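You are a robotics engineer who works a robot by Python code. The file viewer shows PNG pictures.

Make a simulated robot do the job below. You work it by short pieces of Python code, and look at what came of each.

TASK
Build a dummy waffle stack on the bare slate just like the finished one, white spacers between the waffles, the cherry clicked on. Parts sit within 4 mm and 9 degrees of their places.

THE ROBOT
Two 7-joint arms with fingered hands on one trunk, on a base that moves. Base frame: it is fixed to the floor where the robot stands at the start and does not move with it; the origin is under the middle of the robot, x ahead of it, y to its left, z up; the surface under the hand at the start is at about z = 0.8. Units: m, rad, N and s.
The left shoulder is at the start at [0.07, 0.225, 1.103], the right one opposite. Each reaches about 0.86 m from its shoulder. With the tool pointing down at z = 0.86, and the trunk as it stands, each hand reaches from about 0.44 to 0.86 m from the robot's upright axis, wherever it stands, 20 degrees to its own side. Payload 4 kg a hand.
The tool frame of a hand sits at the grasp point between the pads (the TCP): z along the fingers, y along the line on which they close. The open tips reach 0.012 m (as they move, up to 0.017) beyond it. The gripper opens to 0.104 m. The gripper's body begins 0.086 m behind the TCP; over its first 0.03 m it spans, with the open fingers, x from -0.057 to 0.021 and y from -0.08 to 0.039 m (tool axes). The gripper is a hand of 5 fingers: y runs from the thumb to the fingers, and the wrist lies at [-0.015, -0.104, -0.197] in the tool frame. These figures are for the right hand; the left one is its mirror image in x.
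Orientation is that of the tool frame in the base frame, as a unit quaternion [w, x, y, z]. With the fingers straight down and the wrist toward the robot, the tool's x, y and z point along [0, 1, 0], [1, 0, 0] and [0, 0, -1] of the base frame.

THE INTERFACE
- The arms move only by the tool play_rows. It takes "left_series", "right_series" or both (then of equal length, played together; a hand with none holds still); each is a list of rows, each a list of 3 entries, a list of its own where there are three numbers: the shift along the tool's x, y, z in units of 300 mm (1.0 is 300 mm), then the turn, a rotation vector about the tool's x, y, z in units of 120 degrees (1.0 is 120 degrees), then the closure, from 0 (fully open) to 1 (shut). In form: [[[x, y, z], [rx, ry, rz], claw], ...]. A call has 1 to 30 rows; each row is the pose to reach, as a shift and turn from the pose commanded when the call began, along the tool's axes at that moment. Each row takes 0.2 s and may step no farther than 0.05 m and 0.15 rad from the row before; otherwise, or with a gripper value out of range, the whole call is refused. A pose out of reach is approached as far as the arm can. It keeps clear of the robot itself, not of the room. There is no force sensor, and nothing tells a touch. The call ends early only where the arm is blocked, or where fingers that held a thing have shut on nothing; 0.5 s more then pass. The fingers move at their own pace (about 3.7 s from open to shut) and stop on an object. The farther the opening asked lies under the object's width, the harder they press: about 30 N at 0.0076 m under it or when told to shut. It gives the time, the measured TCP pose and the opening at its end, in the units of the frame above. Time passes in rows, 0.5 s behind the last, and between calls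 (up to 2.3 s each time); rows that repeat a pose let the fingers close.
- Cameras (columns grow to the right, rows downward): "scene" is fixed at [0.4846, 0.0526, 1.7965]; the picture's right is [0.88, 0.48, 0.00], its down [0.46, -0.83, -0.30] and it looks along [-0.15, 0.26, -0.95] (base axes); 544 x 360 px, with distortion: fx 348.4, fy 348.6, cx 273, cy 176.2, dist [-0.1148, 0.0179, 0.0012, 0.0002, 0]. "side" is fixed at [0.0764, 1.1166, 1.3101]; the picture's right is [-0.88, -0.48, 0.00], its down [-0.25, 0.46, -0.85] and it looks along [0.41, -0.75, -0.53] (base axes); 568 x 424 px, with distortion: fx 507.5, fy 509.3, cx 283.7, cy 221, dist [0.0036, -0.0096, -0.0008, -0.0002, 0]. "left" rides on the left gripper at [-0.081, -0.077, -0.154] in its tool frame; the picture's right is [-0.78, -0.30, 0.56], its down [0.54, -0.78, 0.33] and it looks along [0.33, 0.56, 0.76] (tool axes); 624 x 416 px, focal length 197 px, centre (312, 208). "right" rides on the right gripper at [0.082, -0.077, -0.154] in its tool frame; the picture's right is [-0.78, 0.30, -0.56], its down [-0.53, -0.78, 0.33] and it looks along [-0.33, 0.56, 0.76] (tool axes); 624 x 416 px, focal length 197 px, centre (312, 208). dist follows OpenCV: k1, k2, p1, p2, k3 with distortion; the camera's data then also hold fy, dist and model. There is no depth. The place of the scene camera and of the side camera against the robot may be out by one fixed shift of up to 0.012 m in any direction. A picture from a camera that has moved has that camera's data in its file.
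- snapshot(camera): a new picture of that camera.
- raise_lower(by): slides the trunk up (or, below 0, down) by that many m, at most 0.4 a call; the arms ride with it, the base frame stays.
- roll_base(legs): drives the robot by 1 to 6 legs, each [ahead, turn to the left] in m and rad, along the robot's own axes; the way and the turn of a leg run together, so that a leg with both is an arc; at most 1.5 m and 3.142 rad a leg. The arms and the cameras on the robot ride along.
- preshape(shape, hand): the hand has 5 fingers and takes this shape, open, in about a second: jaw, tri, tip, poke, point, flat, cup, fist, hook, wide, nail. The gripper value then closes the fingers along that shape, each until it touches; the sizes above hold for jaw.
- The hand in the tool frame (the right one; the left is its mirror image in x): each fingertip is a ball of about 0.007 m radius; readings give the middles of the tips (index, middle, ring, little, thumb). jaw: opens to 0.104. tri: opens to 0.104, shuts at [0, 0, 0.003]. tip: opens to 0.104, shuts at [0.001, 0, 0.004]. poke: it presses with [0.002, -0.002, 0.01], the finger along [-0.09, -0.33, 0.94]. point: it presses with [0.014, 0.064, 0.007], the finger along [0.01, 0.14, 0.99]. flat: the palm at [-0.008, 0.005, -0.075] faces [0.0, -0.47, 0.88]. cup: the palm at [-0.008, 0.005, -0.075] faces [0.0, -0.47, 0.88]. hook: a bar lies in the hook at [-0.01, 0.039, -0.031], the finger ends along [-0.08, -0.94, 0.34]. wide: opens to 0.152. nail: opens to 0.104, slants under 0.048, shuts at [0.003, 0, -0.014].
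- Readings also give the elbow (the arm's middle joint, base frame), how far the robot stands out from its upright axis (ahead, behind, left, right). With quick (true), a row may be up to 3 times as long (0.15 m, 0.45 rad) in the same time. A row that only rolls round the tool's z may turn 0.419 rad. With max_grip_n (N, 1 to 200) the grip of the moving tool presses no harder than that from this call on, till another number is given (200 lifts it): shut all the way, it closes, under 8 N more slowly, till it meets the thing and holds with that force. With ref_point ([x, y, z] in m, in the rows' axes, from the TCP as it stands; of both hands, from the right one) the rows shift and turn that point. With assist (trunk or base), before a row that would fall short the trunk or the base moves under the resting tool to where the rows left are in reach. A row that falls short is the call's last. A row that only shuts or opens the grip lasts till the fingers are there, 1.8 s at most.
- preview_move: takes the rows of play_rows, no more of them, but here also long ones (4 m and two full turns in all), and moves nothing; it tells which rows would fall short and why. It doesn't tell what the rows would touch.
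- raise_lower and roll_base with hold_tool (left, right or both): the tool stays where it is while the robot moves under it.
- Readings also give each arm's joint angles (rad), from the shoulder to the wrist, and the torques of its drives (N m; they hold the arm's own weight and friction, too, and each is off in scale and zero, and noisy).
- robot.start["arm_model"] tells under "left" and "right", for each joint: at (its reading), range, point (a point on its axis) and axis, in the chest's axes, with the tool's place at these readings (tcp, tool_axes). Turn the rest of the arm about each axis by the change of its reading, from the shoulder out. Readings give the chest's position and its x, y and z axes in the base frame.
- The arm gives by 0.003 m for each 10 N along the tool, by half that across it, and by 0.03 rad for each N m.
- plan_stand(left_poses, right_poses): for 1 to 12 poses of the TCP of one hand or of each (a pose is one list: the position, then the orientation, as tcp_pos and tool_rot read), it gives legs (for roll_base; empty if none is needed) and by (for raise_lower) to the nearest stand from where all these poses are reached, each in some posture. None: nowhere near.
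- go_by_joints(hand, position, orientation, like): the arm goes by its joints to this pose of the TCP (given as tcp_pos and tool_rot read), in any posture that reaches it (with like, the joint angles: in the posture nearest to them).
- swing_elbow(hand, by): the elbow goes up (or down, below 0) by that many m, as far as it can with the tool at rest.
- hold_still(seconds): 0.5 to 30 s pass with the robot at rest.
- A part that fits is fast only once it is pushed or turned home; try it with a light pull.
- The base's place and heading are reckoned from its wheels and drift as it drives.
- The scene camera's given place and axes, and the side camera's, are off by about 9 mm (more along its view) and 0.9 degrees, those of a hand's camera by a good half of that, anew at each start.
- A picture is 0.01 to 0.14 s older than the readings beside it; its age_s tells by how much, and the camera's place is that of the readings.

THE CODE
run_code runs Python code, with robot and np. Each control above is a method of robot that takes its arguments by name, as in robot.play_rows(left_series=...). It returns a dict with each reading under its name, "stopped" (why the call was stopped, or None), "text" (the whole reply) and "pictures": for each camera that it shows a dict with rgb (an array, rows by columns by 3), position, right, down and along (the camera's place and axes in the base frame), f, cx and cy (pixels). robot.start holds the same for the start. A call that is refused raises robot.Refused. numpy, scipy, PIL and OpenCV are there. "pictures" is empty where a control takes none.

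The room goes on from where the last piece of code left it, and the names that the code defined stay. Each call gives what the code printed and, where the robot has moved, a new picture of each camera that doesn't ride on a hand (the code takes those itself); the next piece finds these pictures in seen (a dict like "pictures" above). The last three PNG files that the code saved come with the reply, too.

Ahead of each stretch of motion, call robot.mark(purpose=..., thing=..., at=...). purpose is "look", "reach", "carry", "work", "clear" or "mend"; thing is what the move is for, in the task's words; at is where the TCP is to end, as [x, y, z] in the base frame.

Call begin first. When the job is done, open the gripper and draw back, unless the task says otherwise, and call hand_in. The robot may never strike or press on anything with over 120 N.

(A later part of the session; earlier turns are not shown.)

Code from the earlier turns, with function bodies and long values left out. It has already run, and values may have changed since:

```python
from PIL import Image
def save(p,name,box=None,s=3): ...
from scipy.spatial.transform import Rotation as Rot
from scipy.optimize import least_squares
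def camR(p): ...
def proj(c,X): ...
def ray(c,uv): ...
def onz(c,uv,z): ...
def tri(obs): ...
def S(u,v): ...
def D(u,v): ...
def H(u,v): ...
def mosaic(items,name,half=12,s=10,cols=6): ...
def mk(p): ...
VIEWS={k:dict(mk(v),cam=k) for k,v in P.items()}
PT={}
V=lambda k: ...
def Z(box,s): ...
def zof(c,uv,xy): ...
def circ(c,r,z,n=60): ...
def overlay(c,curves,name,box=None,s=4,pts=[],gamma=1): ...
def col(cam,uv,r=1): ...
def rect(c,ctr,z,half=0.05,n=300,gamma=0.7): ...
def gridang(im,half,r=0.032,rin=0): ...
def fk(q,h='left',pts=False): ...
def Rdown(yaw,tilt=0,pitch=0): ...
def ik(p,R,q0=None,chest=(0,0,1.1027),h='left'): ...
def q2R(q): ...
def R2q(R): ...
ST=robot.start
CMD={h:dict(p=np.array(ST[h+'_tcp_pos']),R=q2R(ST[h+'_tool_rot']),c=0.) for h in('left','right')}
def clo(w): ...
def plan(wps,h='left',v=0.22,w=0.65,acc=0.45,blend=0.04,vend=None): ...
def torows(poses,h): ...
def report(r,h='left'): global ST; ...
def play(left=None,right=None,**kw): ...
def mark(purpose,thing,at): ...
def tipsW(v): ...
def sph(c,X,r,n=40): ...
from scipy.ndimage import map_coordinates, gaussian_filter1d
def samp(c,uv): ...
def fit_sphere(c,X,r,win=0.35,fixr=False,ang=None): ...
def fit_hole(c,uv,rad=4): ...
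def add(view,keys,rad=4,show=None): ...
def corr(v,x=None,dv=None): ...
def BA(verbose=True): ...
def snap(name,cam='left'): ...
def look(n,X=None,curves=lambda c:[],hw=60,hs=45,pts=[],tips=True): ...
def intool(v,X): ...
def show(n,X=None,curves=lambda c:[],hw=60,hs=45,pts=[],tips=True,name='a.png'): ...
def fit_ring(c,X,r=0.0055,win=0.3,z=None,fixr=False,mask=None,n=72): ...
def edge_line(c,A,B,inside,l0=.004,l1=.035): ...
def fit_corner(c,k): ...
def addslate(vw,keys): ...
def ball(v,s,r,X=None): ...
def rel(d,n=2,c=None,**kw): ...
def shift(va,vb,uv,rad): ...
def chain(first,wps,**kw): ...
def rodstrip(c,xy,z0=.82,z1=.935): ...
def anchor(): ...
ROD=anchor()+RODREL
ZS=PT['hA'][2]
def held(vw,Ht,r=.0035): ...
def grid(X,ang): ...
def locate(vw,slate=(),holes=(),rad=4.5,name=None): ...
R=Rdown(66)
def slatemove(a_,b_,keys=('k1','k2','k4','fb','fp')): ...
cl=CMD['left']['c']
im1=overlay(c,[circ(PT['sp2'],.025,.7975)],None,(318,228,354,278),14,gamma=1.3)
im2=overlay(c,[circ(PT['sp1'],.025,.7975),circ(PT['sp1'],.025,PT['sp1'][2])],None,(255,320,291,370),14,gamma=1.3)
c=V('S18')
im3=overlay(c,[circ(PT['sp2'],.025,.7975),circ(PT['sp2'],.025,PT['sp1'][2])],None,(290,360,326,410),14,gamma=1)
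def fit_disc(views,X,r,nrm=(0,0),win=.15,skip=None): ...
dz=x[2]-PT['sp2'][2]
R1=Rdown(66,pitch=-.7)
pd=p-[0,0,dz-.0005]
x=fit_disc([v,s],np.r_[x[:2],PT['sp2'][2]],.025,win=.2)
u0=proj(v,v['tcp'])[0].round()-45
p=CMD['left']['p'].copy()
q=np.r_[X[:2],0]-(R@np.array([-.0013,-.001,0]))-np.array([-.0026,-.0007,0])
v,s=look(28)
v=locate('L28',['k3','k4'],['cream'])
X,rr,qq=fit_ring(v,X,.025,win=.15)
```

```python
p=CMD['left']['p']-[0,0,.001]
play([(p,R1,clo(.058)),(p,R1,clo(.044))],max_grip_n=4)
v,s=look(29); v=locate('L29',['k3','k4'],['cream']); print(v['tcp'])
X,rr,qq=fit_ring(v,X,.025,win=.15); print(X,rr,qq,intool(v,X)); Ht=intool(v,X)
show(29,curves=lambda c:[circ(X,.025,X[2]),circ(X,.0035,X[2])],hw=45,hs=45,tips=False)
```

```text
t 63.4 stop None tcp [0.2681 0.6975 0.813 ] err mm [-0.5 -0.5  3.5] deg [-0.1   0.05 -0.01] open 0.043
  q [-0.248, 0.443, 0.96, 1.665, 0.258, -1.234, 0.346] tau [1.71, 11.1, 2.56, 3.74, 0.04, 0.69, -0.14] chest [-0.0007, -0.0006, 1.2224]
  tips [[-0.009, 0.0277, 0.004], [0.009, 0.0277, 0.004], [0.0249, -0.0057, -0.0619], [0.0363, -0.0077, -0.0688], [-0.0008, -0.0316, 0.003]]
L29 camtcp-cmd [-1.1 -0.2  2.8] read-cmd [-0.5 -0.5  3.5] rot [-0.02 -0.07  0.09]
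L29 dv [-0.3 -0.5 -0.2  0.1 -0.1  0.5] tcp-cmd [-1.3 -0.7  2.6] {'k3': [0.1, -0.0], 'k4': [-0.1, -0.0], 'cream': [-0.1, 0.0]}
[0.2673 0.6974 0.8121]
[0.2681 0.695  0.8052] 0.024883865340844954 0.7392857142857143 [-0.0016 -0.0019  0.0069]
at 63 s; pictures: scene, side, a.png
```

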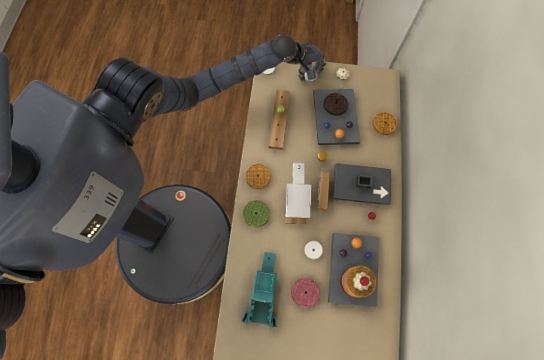

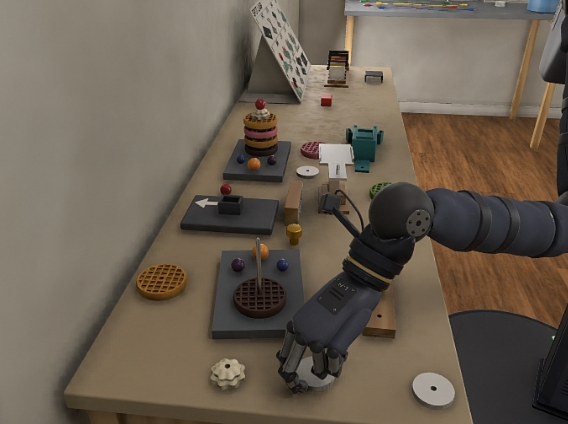

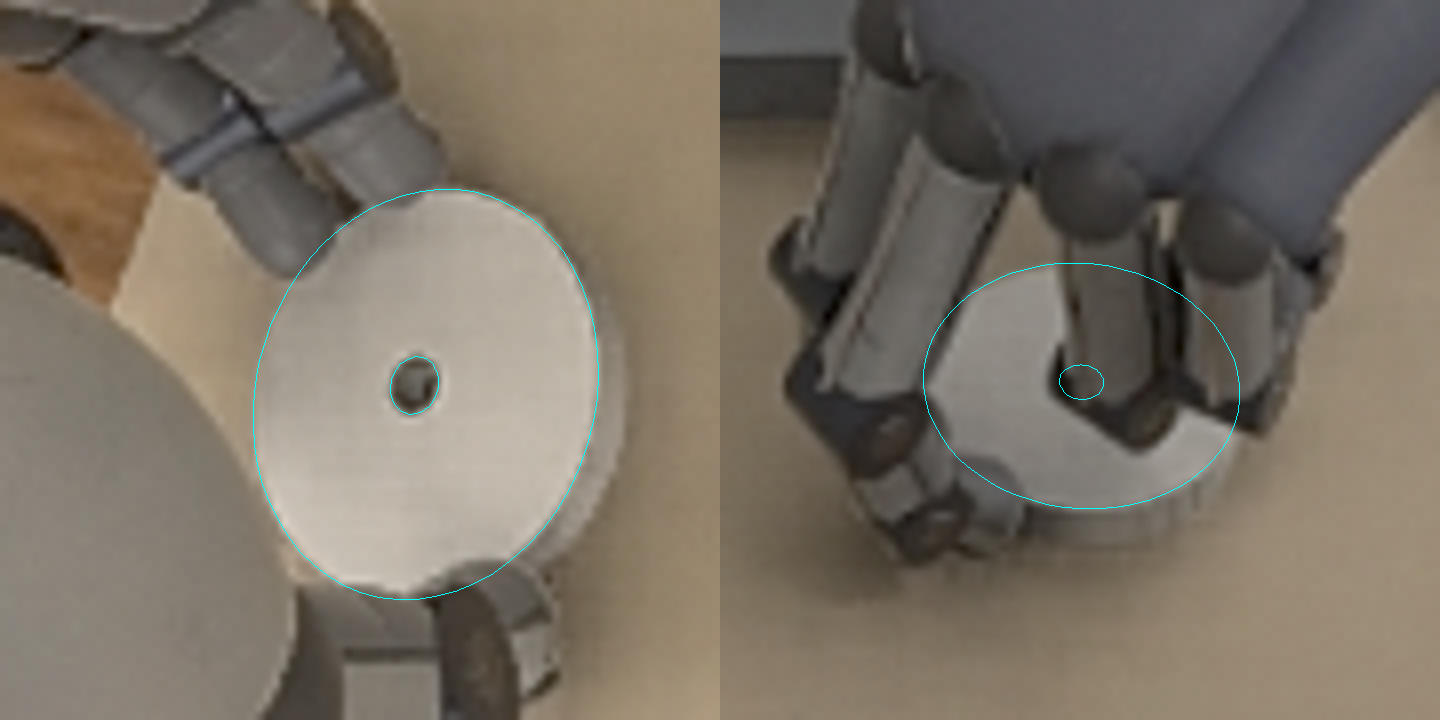

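```python
mark('carry','white spacer',np.r_[ROD[:2],.848])
cl=CMD['left']['c']; play([(p+[0,0,z],R1,cl) for z in (.005,.013)])
v,s=look(30); v=locate('L30',['k3','k4'],['cream'])
X=v['tcp']+v['Rt']@Ht; x=fit_disc([v,s],X,.025); print(intool(v,x[:3]),Ht)
show(30,curves=lambda c:[circ(X,.025,X[2]),circ(X,.0035,X[2])],hw=45,hs=45,tips=False)
```

```text
t 64.2 stop None tcp [0.2691 0.6979 0.8237] err mm [ 0.5 -0.1  1.2] deg [ 0.1  -0.11 -0.01] open 0.0422
  q [-0.25, 0.45, 0.969, 1.693, 0.264, -1.265, 0.347] tau [2.63, 12.37, 3.42, 4.93, -0.02, 0.81, -0.17] chest [-0.0005, -0.0007, 1.2228]
  tips [[-0.009, 0.0277, 0.004], [0.009, 0.0277, 0.004], [0.0249, -0.0066, -0.0561], [0.0359, -0.0083, -0.0631], [-0.0003, -0.0323, 0.0042]]
L30 camtcp-cmd [-0.9 -0.   1.8] read-cmd [ 0.5 -0.1  1.2] rot [ 0.12 -0.1   0.1 ]
L30 dv [-0.4 -1.  -1.3  0.1  0.   0.6] tcp-cmd [-1.3 -1.   0.5] {'k3': [0.2, -0.0], 'k4': [-0.1, 0.0], 'cream': [-0.1, 0.1]}
disc [0.2679 0.695  0.8153] tilt [ 0.9 -0.8] q 0.84 103
[-0.0014 -0.0018  0.0077] [-0.0016 -0.0019  0.0069]
at 64 s; pictures: scene, side, a.png
```

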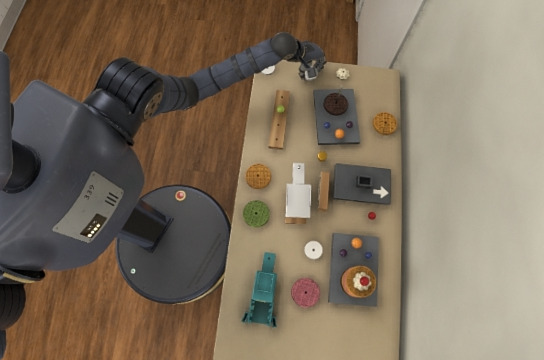

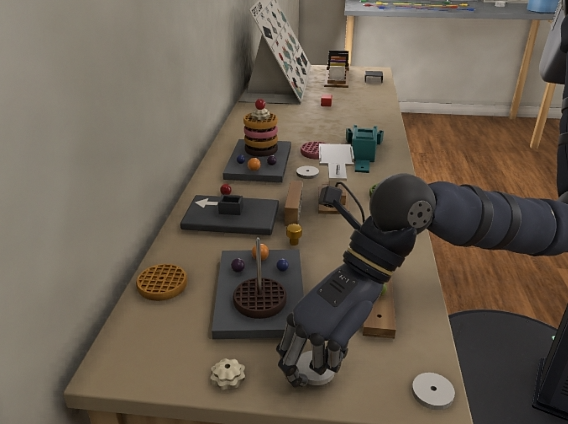

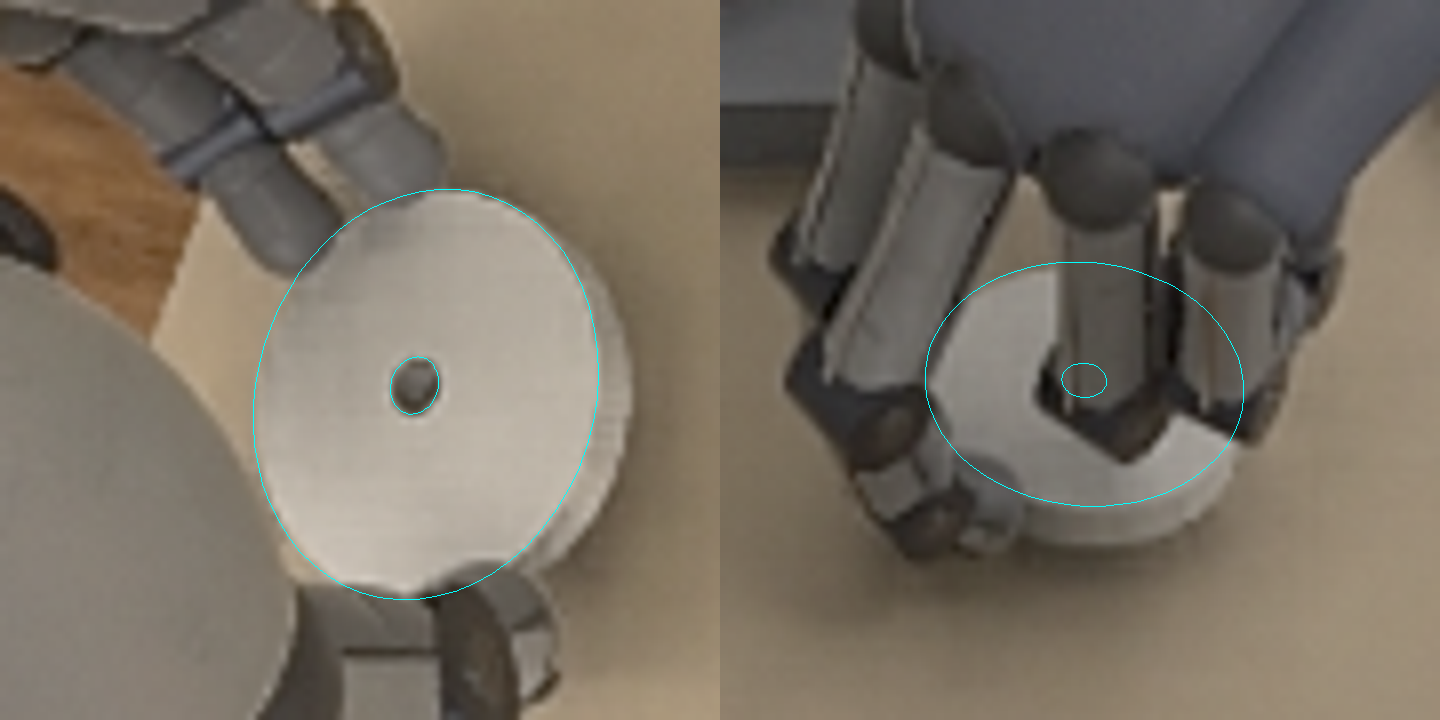

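```python
Ht=np.array([-.0014,-.0018,.0075]); E=np.array([-.0014,-.0006,.0012])
R2=R1; hov=ROD+[0,0,.008+.006]-R2@Ht-E; p=CMD['left']['p']
play(plan([(p+[.02,-.012,.135],None,None),(hov+[0,0,.016],R2,None),(hov,None,None)],blend=[.05,.012],v=.17,acc=.35))
v,s=look(31); v=locate('L31',['k1','k2'],['gold2','sp1','fo','fb','fp']); X=held('L31',Ht)
x=fit_disc([v,s],X,.025); print(intool(v,x[:3]),(x[:3]-ROD)*1000)
show(31,curves=lambda c:[circ(X,.025,X[2]),circ(X,.0035,X[2]),np.array([ROD,ROD-[0,0,.096]])],hw=60,hs=45,tips=False)
```

```text
t 66.7 stop None tcp [0.394  0.6269 0.9485] err mm [0.5 0.1 3. ] deg [ 0.1  -0.11 -0.01] open 0.0421
  q [0.038, 0.668, 0.618, 1.854, 0.175, -1.703, 0.635] tau [6.93, 12.21, 3.47, 4.32, -0.32, 0.69, -0.12] chest [-0.002, -0.0, 1.2214]
  tips [[-0.009, 0.0277, 0.004], [0.009, 0.0277, 0.004], [0.025, -0.0069, -0.0559], [0.0359, -0.0083, -0.0631], [-0.0008, -0.0309, 0.0039]]
L31 camtcp-cmd [-0.8  0.2  1.8] read-cmd [0.5 0.1 3. ] rot [0.19 0.05 0.03]
L31 dv [-0.1 -0.2  0.2  0.1 -1.2  0.1] tcp-cmd [-0.9  0.   2. ] {'k1': [0.1, -0.3], 'k2': [-0.4, -0.1], 'gold2': [0.3, -1.1], 'sp1': [0.4, 0.3], 'fo': [-0.1, 0.4], 'fb': [-0.1, 0.0], 'fp': [0.1, 0.2]}
hole r 3.55 q 0.9 slip [ 0.1 -0.1  0. ] to rod top [ 0.6  0.5 14.8] tcp-cmd [-0.9  0.   2. ]
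disc [0.393  0.6251 0.9389] tilt [-0.4 -1.1] q 0.69 108
[-0.001  -0.0016  0.0085] [ 0.2825  1.0177 13.767 ]
at 67 s; pictures: scene, side, a.png
```

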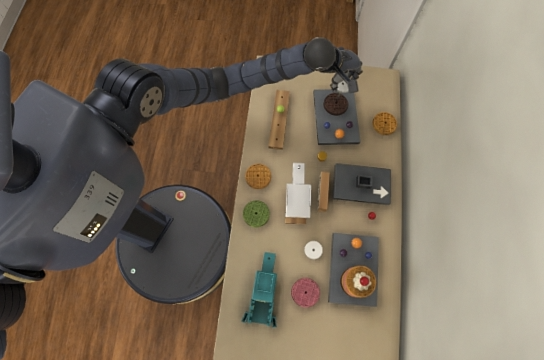

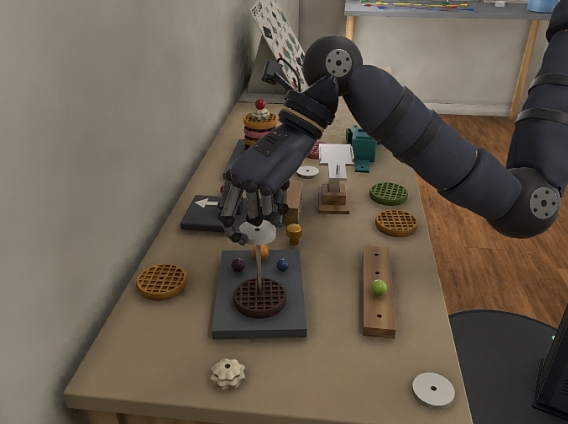

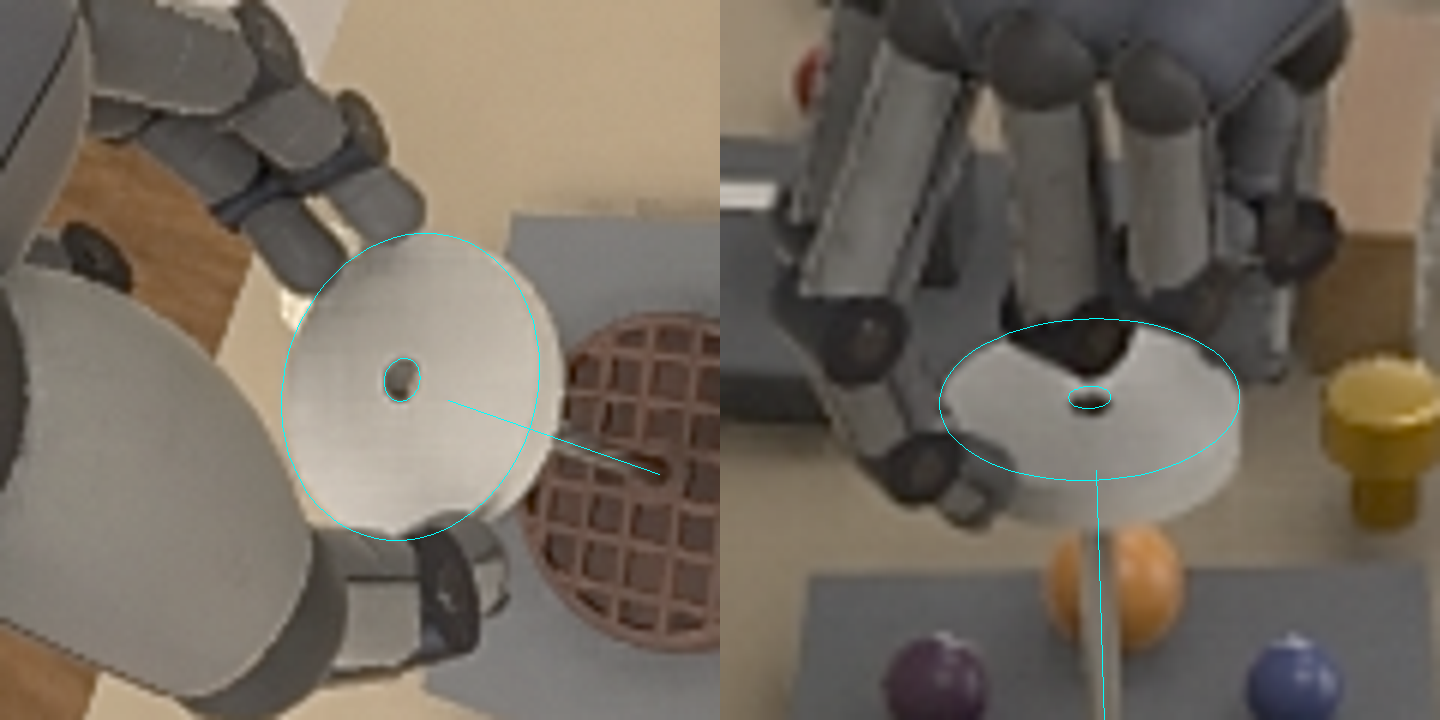

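```python
v=locate('L31',['k1','k2','k4'],['sp1','fo','fb','fp'],name='c.png'); X=held('L31',Ht); x=fit_disc([v,s],X,.025); print((x[:3]-ROD)*1000)
st=[rodstrip(V(k),ROD[:2]) for k in ['S23','S31','L20','L22','L23','L28','L31']]
print([x_[1][:2].round(2) for x_ in st]); Image.fromarray(np.hstack([x_[0] for x_ in st])).save('b.png')
overlay(v,[circ(ROD,.0075,ZS+.014),circ(ROD,.037,ZS+.014)],'a.png',(325,225,405,300),10,gamma=.7)
```

```text
L31 dv [-0.  -0.2 -0.3 -0.3 -0.5 -0.1] tcp-cmd [-0.8  0.   1.5] {'k1': [0.4, -0.9], 'k2': [-0.4, 0.0], 'k4': [0.5, -0.3], 'sp1': [0.2, 0.4], 'fo': [-0.1, 0.3], 'fb': [-0.2, -0.0], 'fp': [0.0, 0.1]}
hole r 3.55 q 0.9 slip [ 0.1 -0.1  0. ] to rod top [ 0.6  0.6 14.3] tcp-cmd [-0.8  0.   1.5]
disc [0.3931 0.6249 0.9387] tilt [-0.5 -1.2] q 0.68 107
[ 0.4077  0.8262 13.5989]
[array([-0.84, -0.54]), array([-0.84, -0.54]), array([0.85, 0.53]), array([0.83, 0.56]), array([ 0.14, -0.99]), array([ 0.37, -0.93]), array([0.92, 0.39])]
at 67 s; pictures: c.png, b.png, a.png
```

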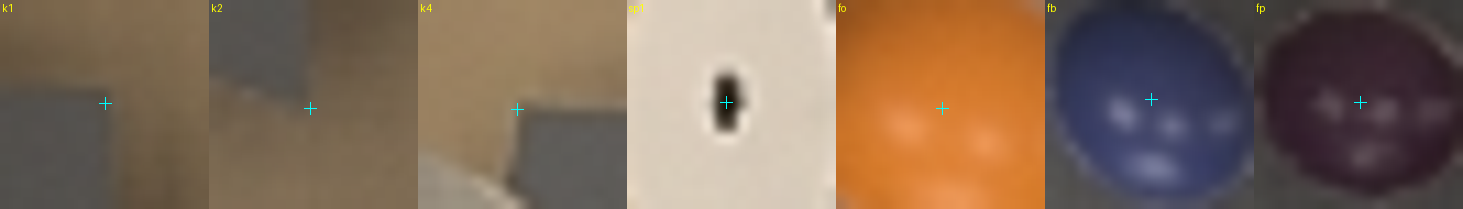

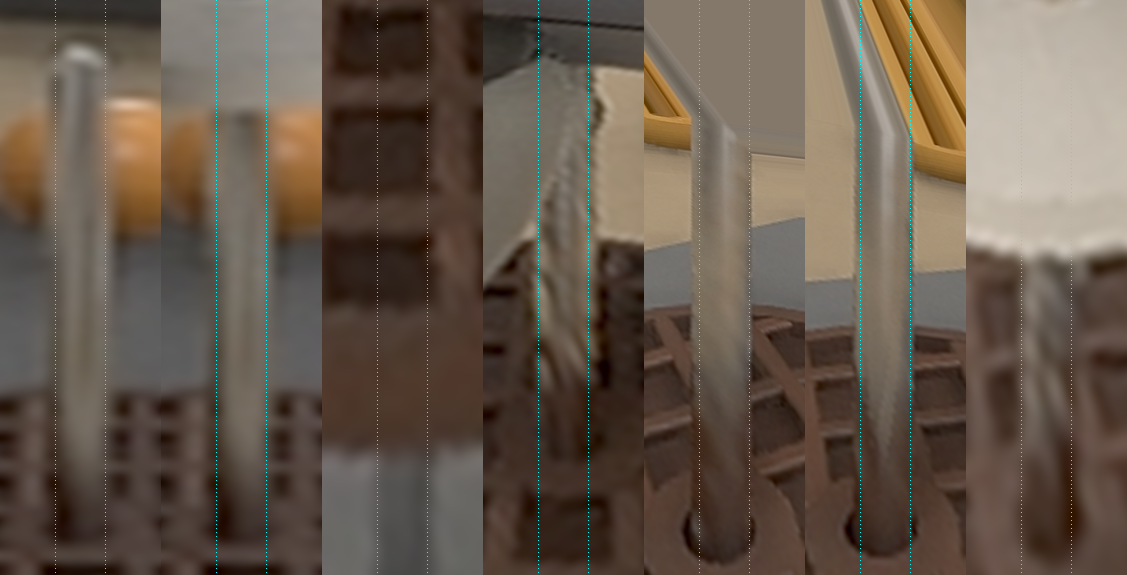

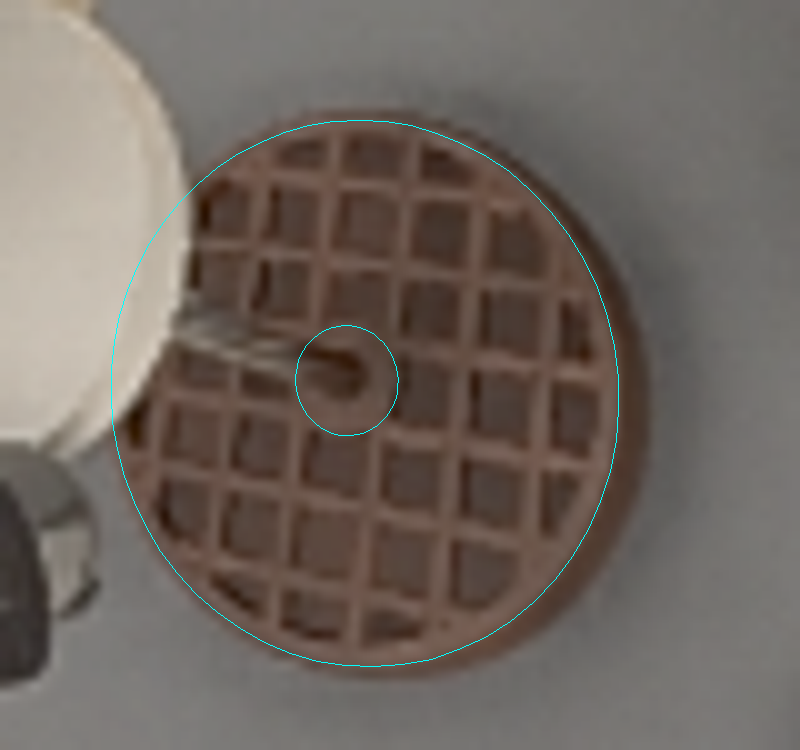

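```python
ROD=ROD+[0,.0002,0]
p=CMD['left']['p']+[-.0004,-.0005,0]
play([(p-[0,0,z],R2,cl) for z in (.002,.006,.010,.015)])
v,s=look(32); v=locate('L32',['k2','k4'],['sp1','fo','fb','fp'])
X=v['tcp']+v['Rt']@Ht; x=fit_disc([v,s],X,.025); print(intool(v,x[:3]),(x[:3]-ROD)*1000)
show(32,curves=lambda c:[circ(X,.025,X[2])],hw=60,hs=45,tips=False)
ok=np.linalg.norm(x[:3]-X)<.0018 and np.degrees(np.hypot(*x[3:]))<3.5
if ok:
    dz=v['tcp'][2]-(ROD[2]-.0745)
    play(plan([(CMD['left']['p']+np.r_[(ROD-x[:3])[:2]*.7,-dz]+[-.0002,-.0004,0],None,None)],v=.09))
    v,s=look(33); v=locate('L33',['k4'],['fo','fb','fp']); X=v['tcp']+v['Rt']@Ht; print(X,intool(v,ROD))
    show(33,curves=lambda c:[circ(X,.025,X[2])],hw=60,hs=45,tips=False,name='b.png')
```

```text
t 67.8 stop None tcp [0.3946 0.627  0.931 ] err mm [1.5 0.7 0.5] deg [ 0.1  -0.11 -0.01] open 0.0421
  q [0.009, 0.654, 0.613, 1.841, 0.171, -1.66, 0.651] tau [6.34, 12.11, 3.55, 4.11, -0.27, 0.74, -0.11] chest [0.0009, -0.001, 1.2229]
  tips [[-0.009, 0.0277, 0.004], [0.009, 0.0277, 0.004], [0.025, -0.0069, -0.0559], [0.0359, -0.0083, -0.0631], [-0.0008, -0.0309, 0.0039]]
L32 camtcp-cmd [-0.7 -1.2  0.8] read-cmd [1.5 0.7 0.5] rot [ 0.05 -0.05  0.14]
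L32 dv [-0.4  1.5  0.6  0.   0.5 -1.2] tcp-cmd [-1.1  0.4  1.3] {'k2': [-0.1, 0.1], 'k4': [0.6, -0.4], 'sp1': [-0.1, 0.1], 'fo': [0.1, 0.3], 'fb': [-0.3, -0.4], 'fp': [0.0, 0.0]}
disc [0.3926 0.625  0.9238] tilt [ 1.3 -1.6] q 0.65 106
[-0.0012 -0.0014  0.008 ] [-0.0756  0.7532 -1.3667]
t 69.4 stop None tcp [0.3927 0.6246 0.8513] err mm [-0.3 -0.7  2. ] deg [ 0.12  0.01 -0.01] open 0.0421
  q [-0.058, 0.546, 0.578, 1.74, 0.098, -1.447, 0.679] tau [5.59, 10.34, 3.34, 4.37, -0.01, 0.62, -0.13] chest [0.0009, -0.0008, 1.2229]
  tips [[-0.009, 0.0292, 0.0037], [0.0088, 0.0288, 0.0041], [0.025, -0.0069, -0.0559], [0.0359, -0.0083, -0.0631], [-0.0008, -0.0309, 0.0039]]
L33 camtcp-cmd [-0.3 -1.3  1.8] read-cmd [-0.3 -0.7  2. ] rot [0.12 0.01 0.09]
L33 dv [-1.1  0.7 -0.7  0.   0.  -1.1] tcp-cmd [-1.5 -0.6  1.1] {'k4': [0.1, -0.2], 'fo': [-0.0, 0.2], 'fb': [-0.1, -0.1], 'fp': [0.1, 0.0]}
[0.3921 0.6226 0.8428] [-0.0012  0.0011 -0.0748]
at 69 s; pictures: scene, side, a.png, b.png
```

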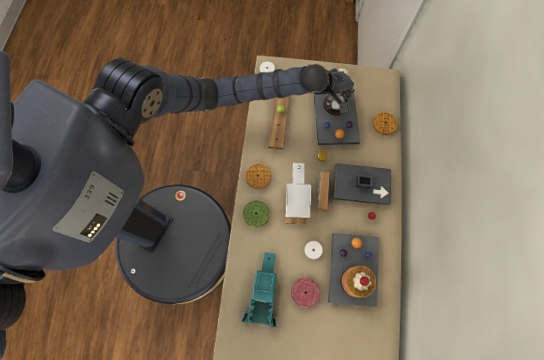

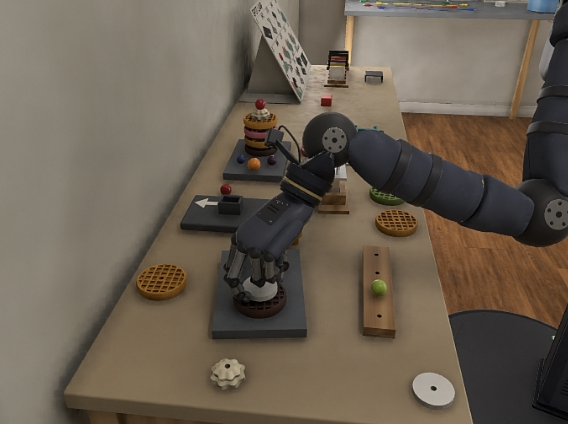

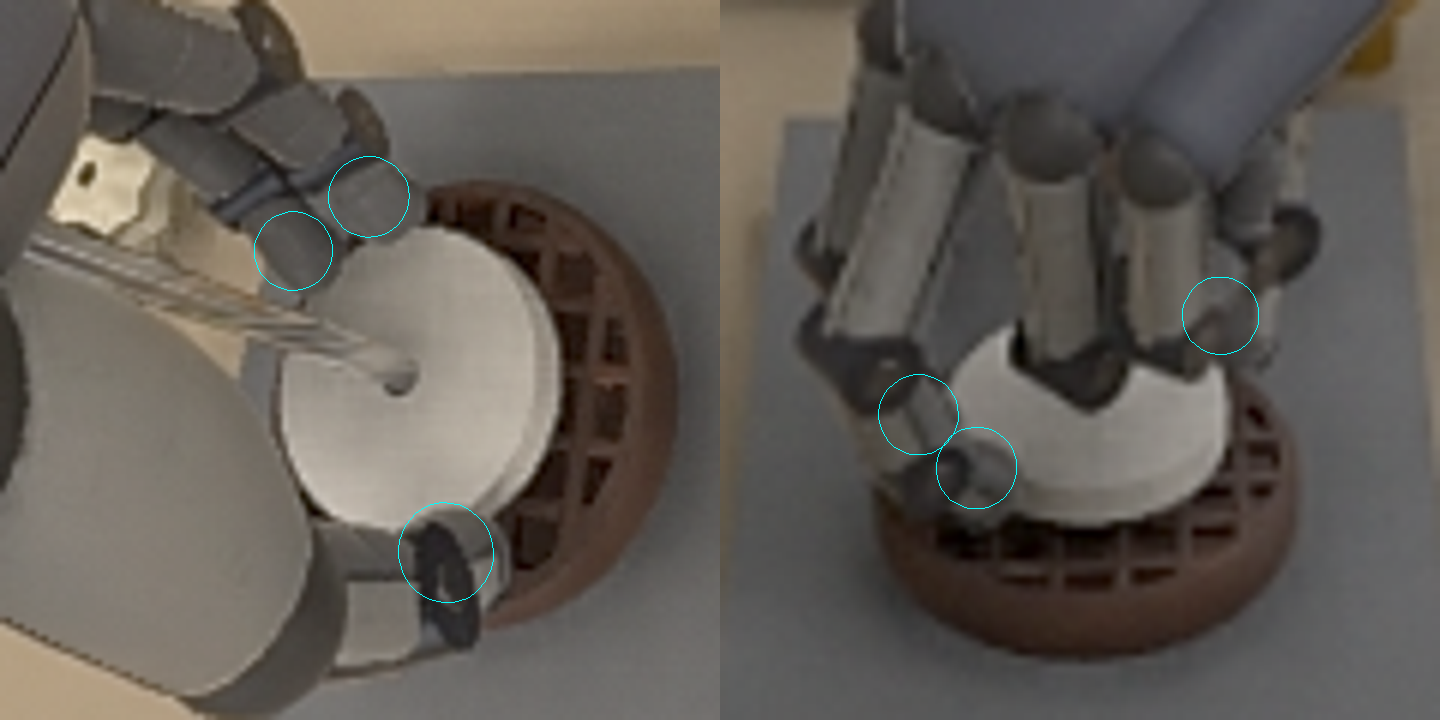

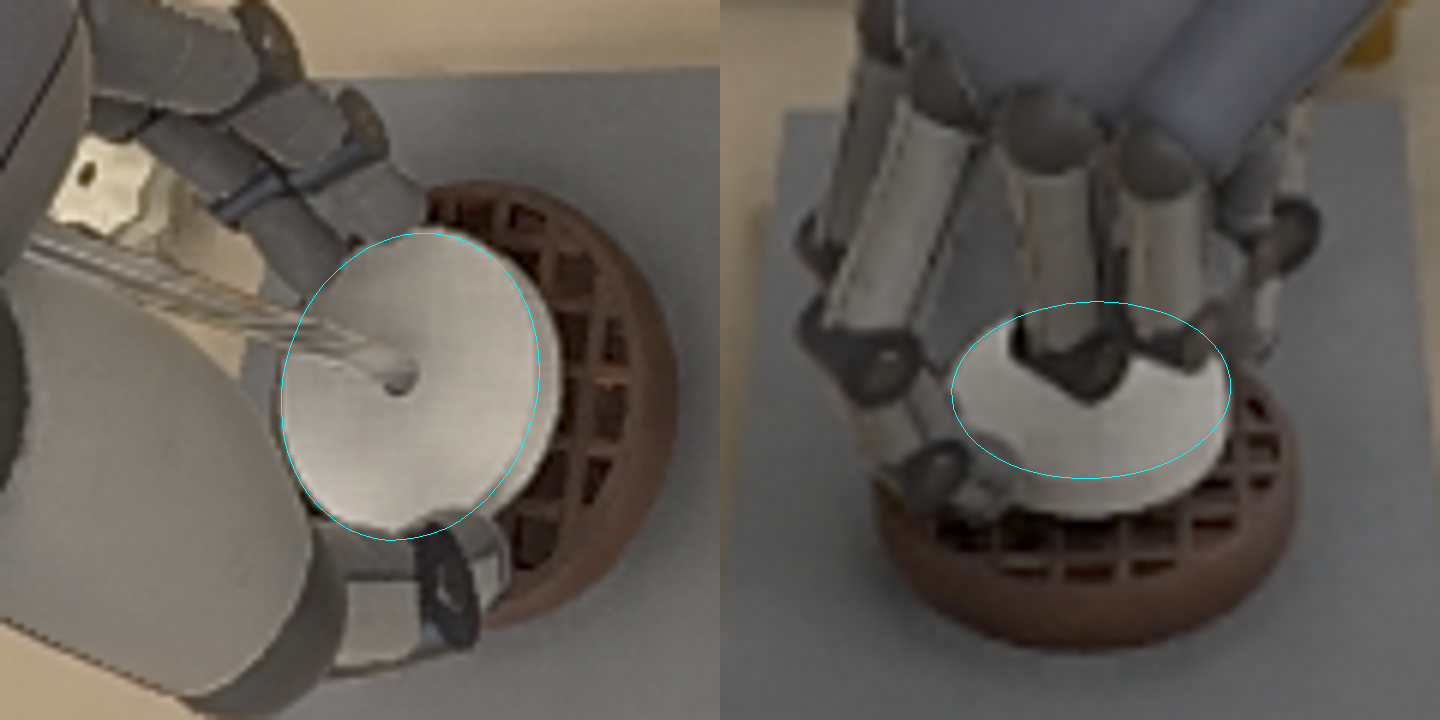

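```python
p=CMD['left']['p']
mark('clear','white spacer',p)
play([(p,R2,clo(.06))])
R=Rdown(74); g=np.r_[PT['gold2'][:2],0.8165]-R@np.array([-.0014,-.0022,0])-np.array([-.0012,0,.0008])
mark('reach','golden waffle',g)
play(plan([(p+[0,0,.112],None,clo(.075)),(g+[-.006,0,.135],R,clo(.092)),(g,None,None)],blend=[.025,.06]))
v,s=look(34,curves=lambda c:[circ(PT['gold2'],.037,PT['gold2'][2])],hw=72,hs=60)
Xw,rr,q=fit_ring(v,onz(v,fit_hole(v,proj(v,PT['gold2'])[0],6),PT['gold2'][2]),.0035,win=.6); print(Xw,rr,q,intool(v,Xw))
overlay(v,[],'b.png',s=2,pts=list(PT.values()),gamma=.8)
slatemove('S18','S34',('k2','k3','fb'))
```

```text
t 70.6 stop None tcp [0.3926 0.6242 0.8513] err mm [-0.4 -1.1  2. ] deg [ 0.1  -0.11 -0.01] open 0.0635
  q [-0.059, 0.545, 0.578, 1.742, 0.098, -1.447, 0.679] tau [6.4, 11.42, 3.49, 4.32, -0.26, 0.68, -0.16] chest [0.0008, -0.001, 1.2229]
  tips [[-0.0088, 0.0377, 0.0035], [0.0089, 0.0364, 0.0037], [0.0251, -0.0069, -0.0549], [0.0366, -0.0087, -0.0621], [-0.0006, -0.0384, 0.0046]]
t 73.4 stop None tcp [0.5583 0.6542 0.8175] err mm [0.1 2.5 1.8] deg [ 0.1  -0.13 -0.21] open 0.0938
  q [0.599, 0.604, 0.133, 0.906, -0.094, -1.215, 0.911] tau [13.86, 9.79, 2.29, 5.13, -0.34, 0.56, -0.1] chest [0.0003, -0.0007, 1.2232]
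  tips [[-0.0077, 0.0525, 0.0042], [0.0078, 0.0526, 0.0042], [0.0256, -0.0074, -0.0561], [0.0358, -0.0086, -0.0618], [0.0, -0.0537, 0.0026]]
L34 camtcp-cmd [-0.7  1.4 -0.3] read-cmd [0.1 2.5 1.8] rot [ 0.08 -0.04 -0.14]
[0.5594 0.6482 0.8114] 0.0031677070977084026 1.0 [-0.0031 -0.0041  0.004 ]
slate shift px {'k2': [0.05, -0.06], 'k3': [0.01, 0.09], 'fb': [-0.01, 0.02]} ref [-0.   -0.02]
at 73 s; pictures: scene, side, a.png, b.png
```

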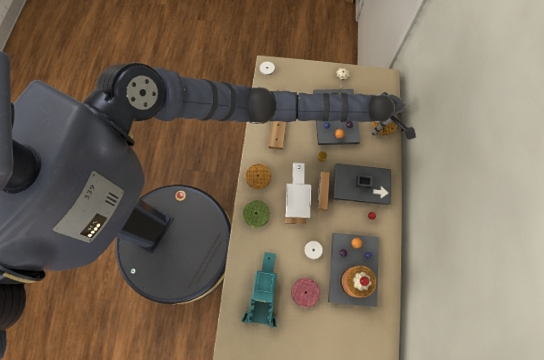

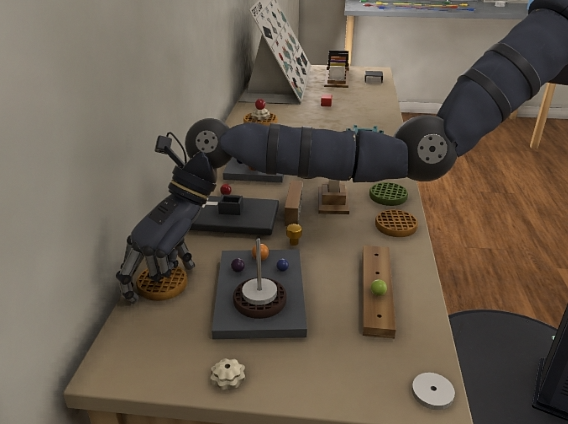

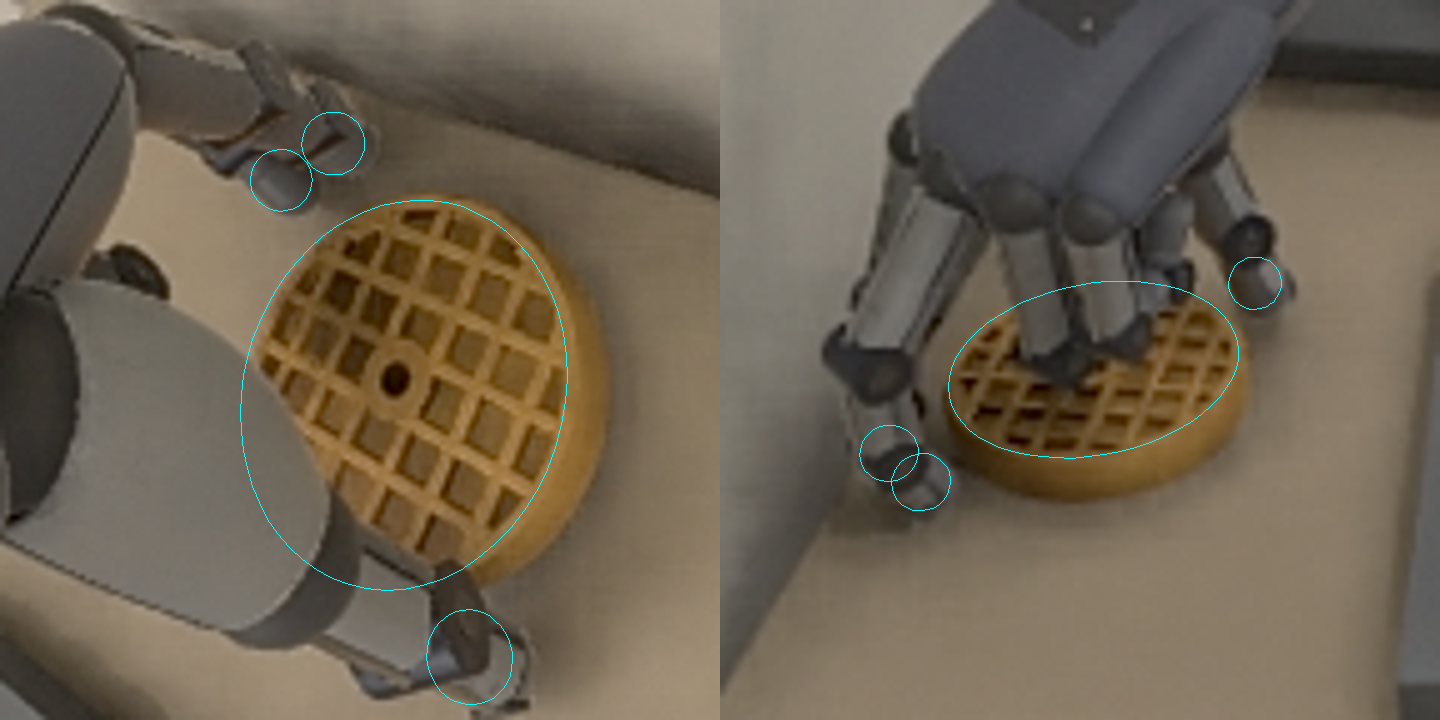

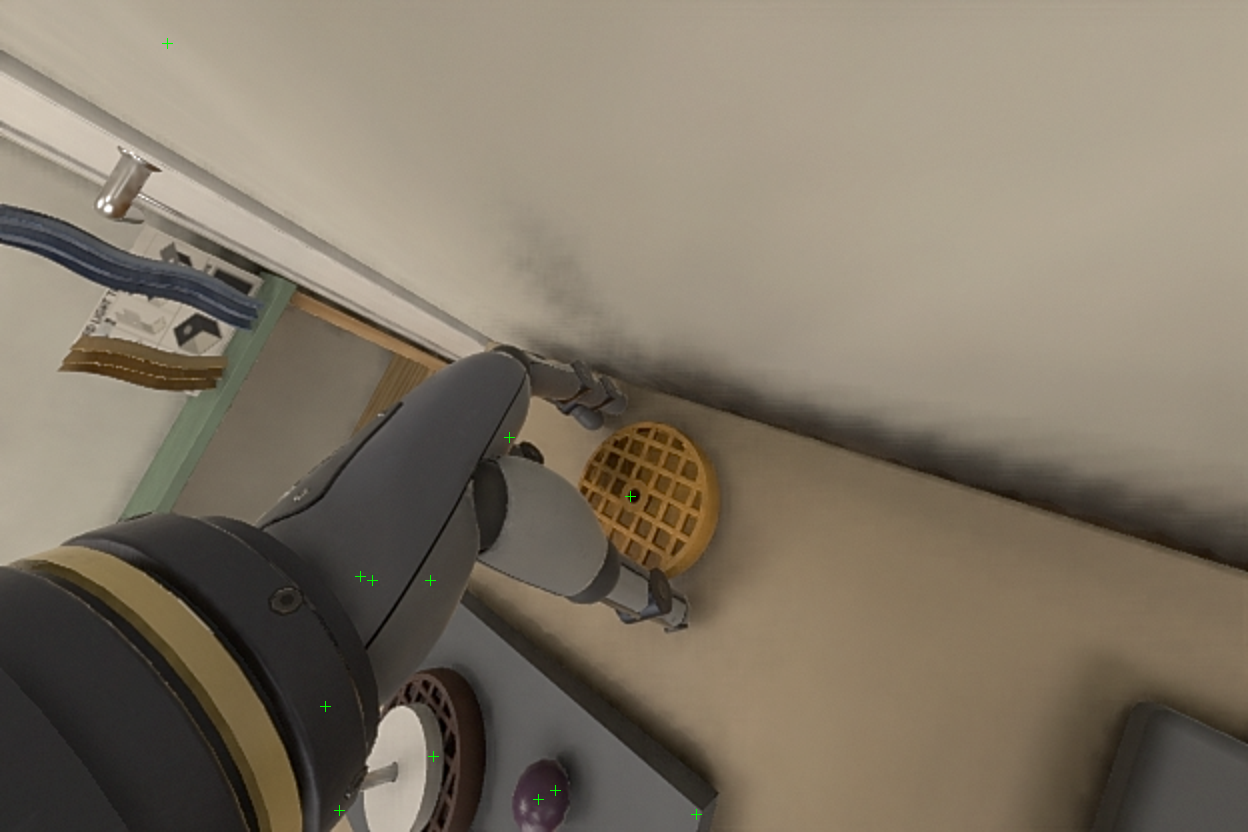

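```python
v=locate('L34',[],['gold2','fp']); T=intool(v,PT['gold2']); print(T)
d=T-np.array([-.0014,-.0024,.0027]); assert np.linalg.norm(d)<.006
p=CMD['left']['p']+R@d
mark('reach','golden waffle',p)
play([(p,R,clo(.087)),(p,R,clo(.066))],max_grip_n=8)
assert 0.070<ST['left_opening']<0.078
v=snap('L35'); VIEWS['L35']['dv']=np.r_[V('L34')['tcp']+R@d-VIEWS['L35']['tcp'],0,0,0]; v=V('L35')
Xw,rr,q=fit_ring(v,onz(v,fit_hole(v,proj(v,PT['gold2'])[0],6),PT['gold2'][2]),.0035,win=.6); Ht=intool(v,Xw); print(Ht,rr,q)
R2=Rdown(80.5); E=np.array([-.001,-.0002,.0014])
hov=ROD+[0,0,.014+.006]-R2@Ht-E
mark('carry','golden waffle',np.r_[hov[:2],.853])
play(plan([(p+[-.006,-.002,.145],None,None),(hov+[0,0,.02],R2,None),(hov,None,None)],blend=[.06,.015]))
v,s=look(36); v=locate('L36',['k1','k2'],['sp1','fo','fb','fp']); X=held('L36',Ht)
show(36,curves=lambda c:[circ(X,.037,X[2]),circ(X,.0035,X[2]),circ(ROD,.025,ZS+.022)]+grid(X,30.7),hw=72,hs=36,tips=False)
```

```text
L34 dv [-1.  -0.1  1.2  0.2 -0.2  0.5] tcp-cmd [-1.7  1.3  0.9] {'gold2': [-0.3, -0.1], 'fp': [0.2, 0.1]}
[-0.0022 -0.0033  0.0052]
t 74.9 stop None tcp [0.5605 0.6528 0.8152] err mm [1.8 2.3 2. ] deg [-0.02 -0.11 -0.1 ] open 0.072
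  q [0.599, 0.6, 0.129, 0.901, -0.098, -1.211, 0.916] tau [13.72, 9.69, 2.19, 5.1, -0.36, 0.59, -0.09] chest [0.0005, -0.0006, 1.2232]
  tips [[-0.009, 0.0419, 0.0044], [0.009, 0.0411, 0.0035], [0.0256, -0.0072, -0.0601], [0.0362, -0.0081, -0.0655], [0.0002, -0.0441, 0.0027]]
L35 camtcp-cmd [-0.2  1.8  0.5] read-cmd [1.8 2.3 2. ] rot [ 0.17 -0.03  0.01]
[-0.0012 -0.0016  0.0027] 0.003318547038782917 1.0
t 77.3 stop None tcp [0.3924 0.626  0.9459] err mm [-0.4 -0.2 -0.5] deg [-0.11  0.01 -0.02] open 0.071
  q [0.12, 0.661, 0.543, 1.817, 0.026, -1.827, 0.833] tau [8.5, 12.21, 3.17, 3.49, -0.47, 0.7, -0.13] chest [0.0005, -0.0005, 1.2233]
  tips [[-0.009, 0.0419, 0.0044], [0.009, 0.0411, 0.0035], [0.0251, -0.0036, -0.0653], [0.0372, -0.006, -0.0702], [0.0002, -0.0441, 0.0027]]
L36 camtcp-cmd [-1.4 -2.   0.8] read-cmd [-0.4 -0.2 -0.5] rot [-0.16 -0.09  0.11]
L36 dv [-0.1  1.8 -1.   0.4  0.3 -0.2] tcp-cmd [-1.5 -0.2 -0.2] {'k1': [-0.1, 0.1], 'k2': [-0.0, -0.1], 'sp1': [-0.1, 0.0], 'fo': [0.0, 0.2], 'fb': [0.1, -0.1], 'fp': [0.1, -0.1]}
hole r 3.3 q 1.0 slip [ 0.  -0.3  0. ] to rod top [-0.4 -0.3 18.4] tcp-cmd [-1.5 -0.2 -0.2]
at 77 s; pictures: scene, side, a.png
```

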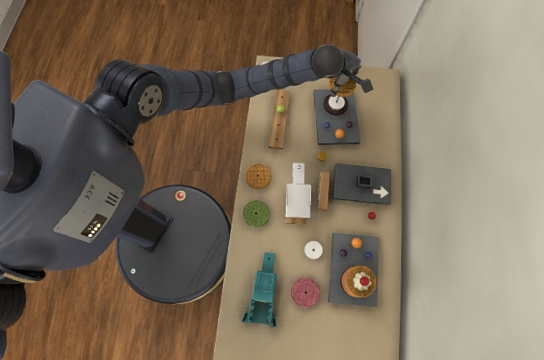

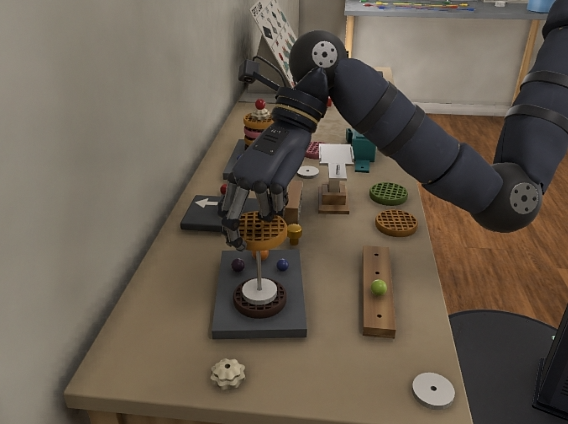

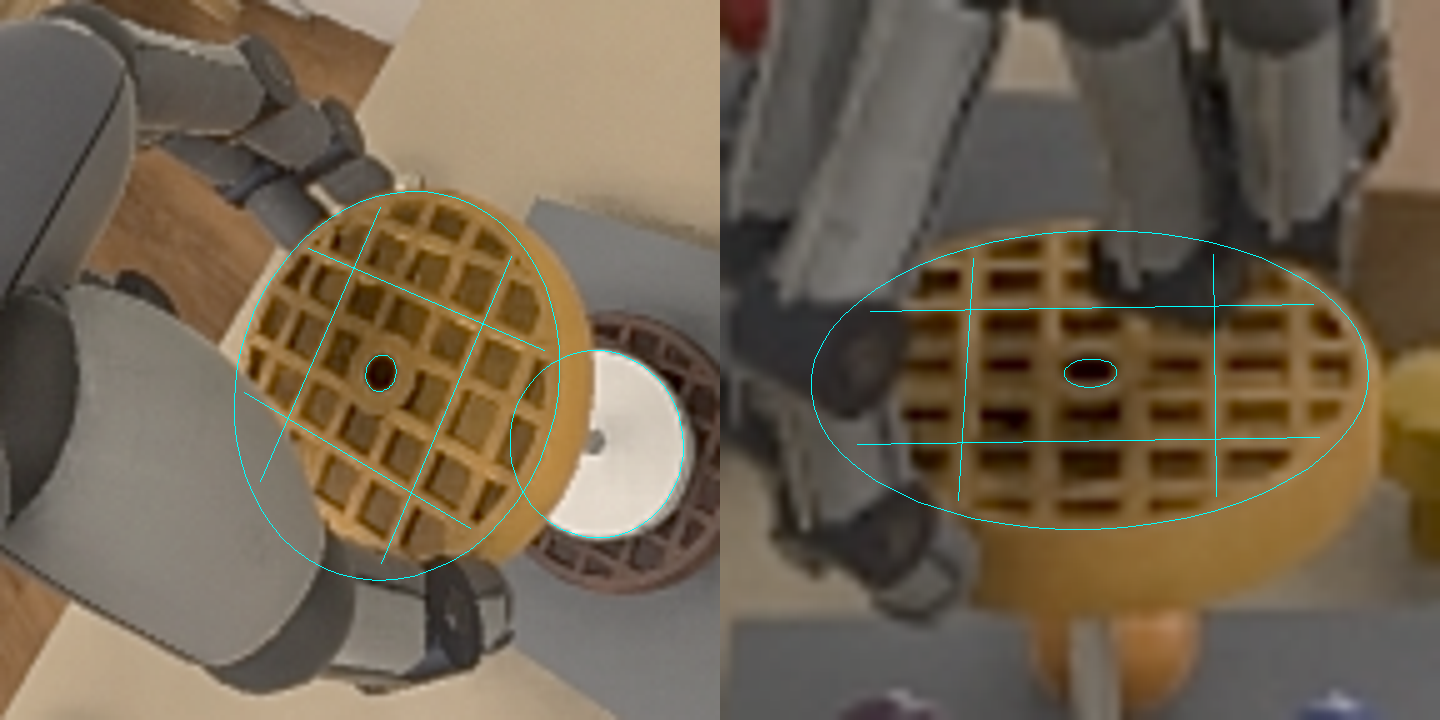

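```python
def thread(n,X,Ht,thick,ztop,R2):
    cl=CMD['left']['c']; v0=V('L%s'%n); p=CMD['left']['p']+np.r_[(ROD-X)[:2],0]; D_=X[2]-ROD[2]-thick+.009
    play([(p-[0,0,D_*f],R2,cl) for f in (.2,.55,1)])
    v=snap('L%st'%n); sh=[shift('L%s'%n,'L%st'%n,proj(v0,X+v0['Rt']@np.array(o))[0],9) for o in ([-.022,0,0],[-.008,.02,0],[-.012,-.018,0])]
    print('in-hand shift',np.round(sh,2).tolist())
    if np.abs(sh).max()>1.0: print('NOT ON'); return False
    play(plan([(p+[0,0,ztop-X[2]-.0003],None,None)],v=.09)); return True
thread(36,X,Ht,.014,ZS+.0358,R2)
v,s=look(37); v=locate('L37',['k1'],['fo','fb','fp']); X=v['tcp']+v['Rt']@Ht; print(X,intool(v,ROD))
show(37,curves=lambda c:[circ(X,.037,X[2])],hw=72,hs=45,tips=False)
for k,h in [('stand-in tongue',[('L1',H(779,284)),('L2',H(716,158)),('side',D(799,354))]),('pin',[('L1',H(784,214)),('L2',H(711,42)),('side',D(775,315))]),('plate near',[('L1',H(940,202)),('side',D(821,310)),('left',H(975,345))]),('plate far',[('side',D(814,253)),('left',H(1045,247))]),('teal',[('side',D(888,247)),('scene',S(224,964))]),('sign',[('side',D(615,443)),('scene',S(518,570))])]:
    print(k,tri([(V(c),uv) for c,uv in h]))
```

```text
t 78.3 stop None tcp [0.3936 0.6287 0.9332] err mm [0.3 2.1 0.2] deg [-0.11  0.01  0.1 ] open 0.071
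  q [0.098, 0.658, 0.534, 1.801, 0.031, -1.794, 0.855] tau [7.53, 12.05, 3.32, 4.0, -0.39, 0.66, -0.08] chest [0.0004, -0.0006, 1.2231]
  tips [[-0.009, 0.0419, 0.0044], [0.009, 0.0411, 0.0035], [0.0251, -0.0036, -0.0653], [0.0372, -0.006, -0.0702], [0.0002, -0.0441, 0.0027]]
L36t camtcp-cmd [-1.4  0.2  0.8] read-cmd [0.3 2.1 0.2] rot [-0.05 -0.09  0.09]
in-hand shift [[0.0, -0.0], [-0.02, 0.02], [-0.0, 0.01]]
t 80.0 stop None tcp [0.3921 0.6265 0.8538] err mm [-1.2 -0.1  0. ] deg [ 0.    0.   -0.02] open 0.071
  q [0.017, 0.555, 0.517, 1.703, -0.028, -1.588, 0.906] tau [6.31, 10.89, 3.15, 4.59, -0.38, 0.48, -0.13] chest [0.0002, -0.0009, 1.2231]
  tips [[-0.009, 0.0419, 0.0044], [0.009, 0.0411, 0.0035], [0.0251, -0.0036, -0.0653], [0.0372, -0.006, -0.0702], [0.0002, -0.0441, 0.0027]]
L37 camtcp-cmd [-2.   0.8  0.7] read-cmd [-1.2 -0.1  0. ] rot [ 0.07 -0.07  0.09]
L37 dv [-0.3 -1.1 -1.1  0.   0.1 -0.8] tcp-cmd [-2.3 -0.3 -0.4] {'k1': [0.0, 0.2], 'fo': [0.0, 0.2], 'fb': [-0.0, -0.3], 'fp': [-0.0, -0.1]}
[0.3919 0.6244 0.8507] [-0.0021 -0.0016 -0.0717]
stand-in tongue [0.3753 0.3569 0.8997]
pin [0.3955 0.3495 0.9183]
plate near [0.3884 0.2941 0.901 ]
plate far [0.4266 0.2157 0.9015]
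teal [0.4244 0.0592 0.8479]
sign [0.4733 0.4029 0.837 ]
at 80 s; pictures: scene, side, a.png
```

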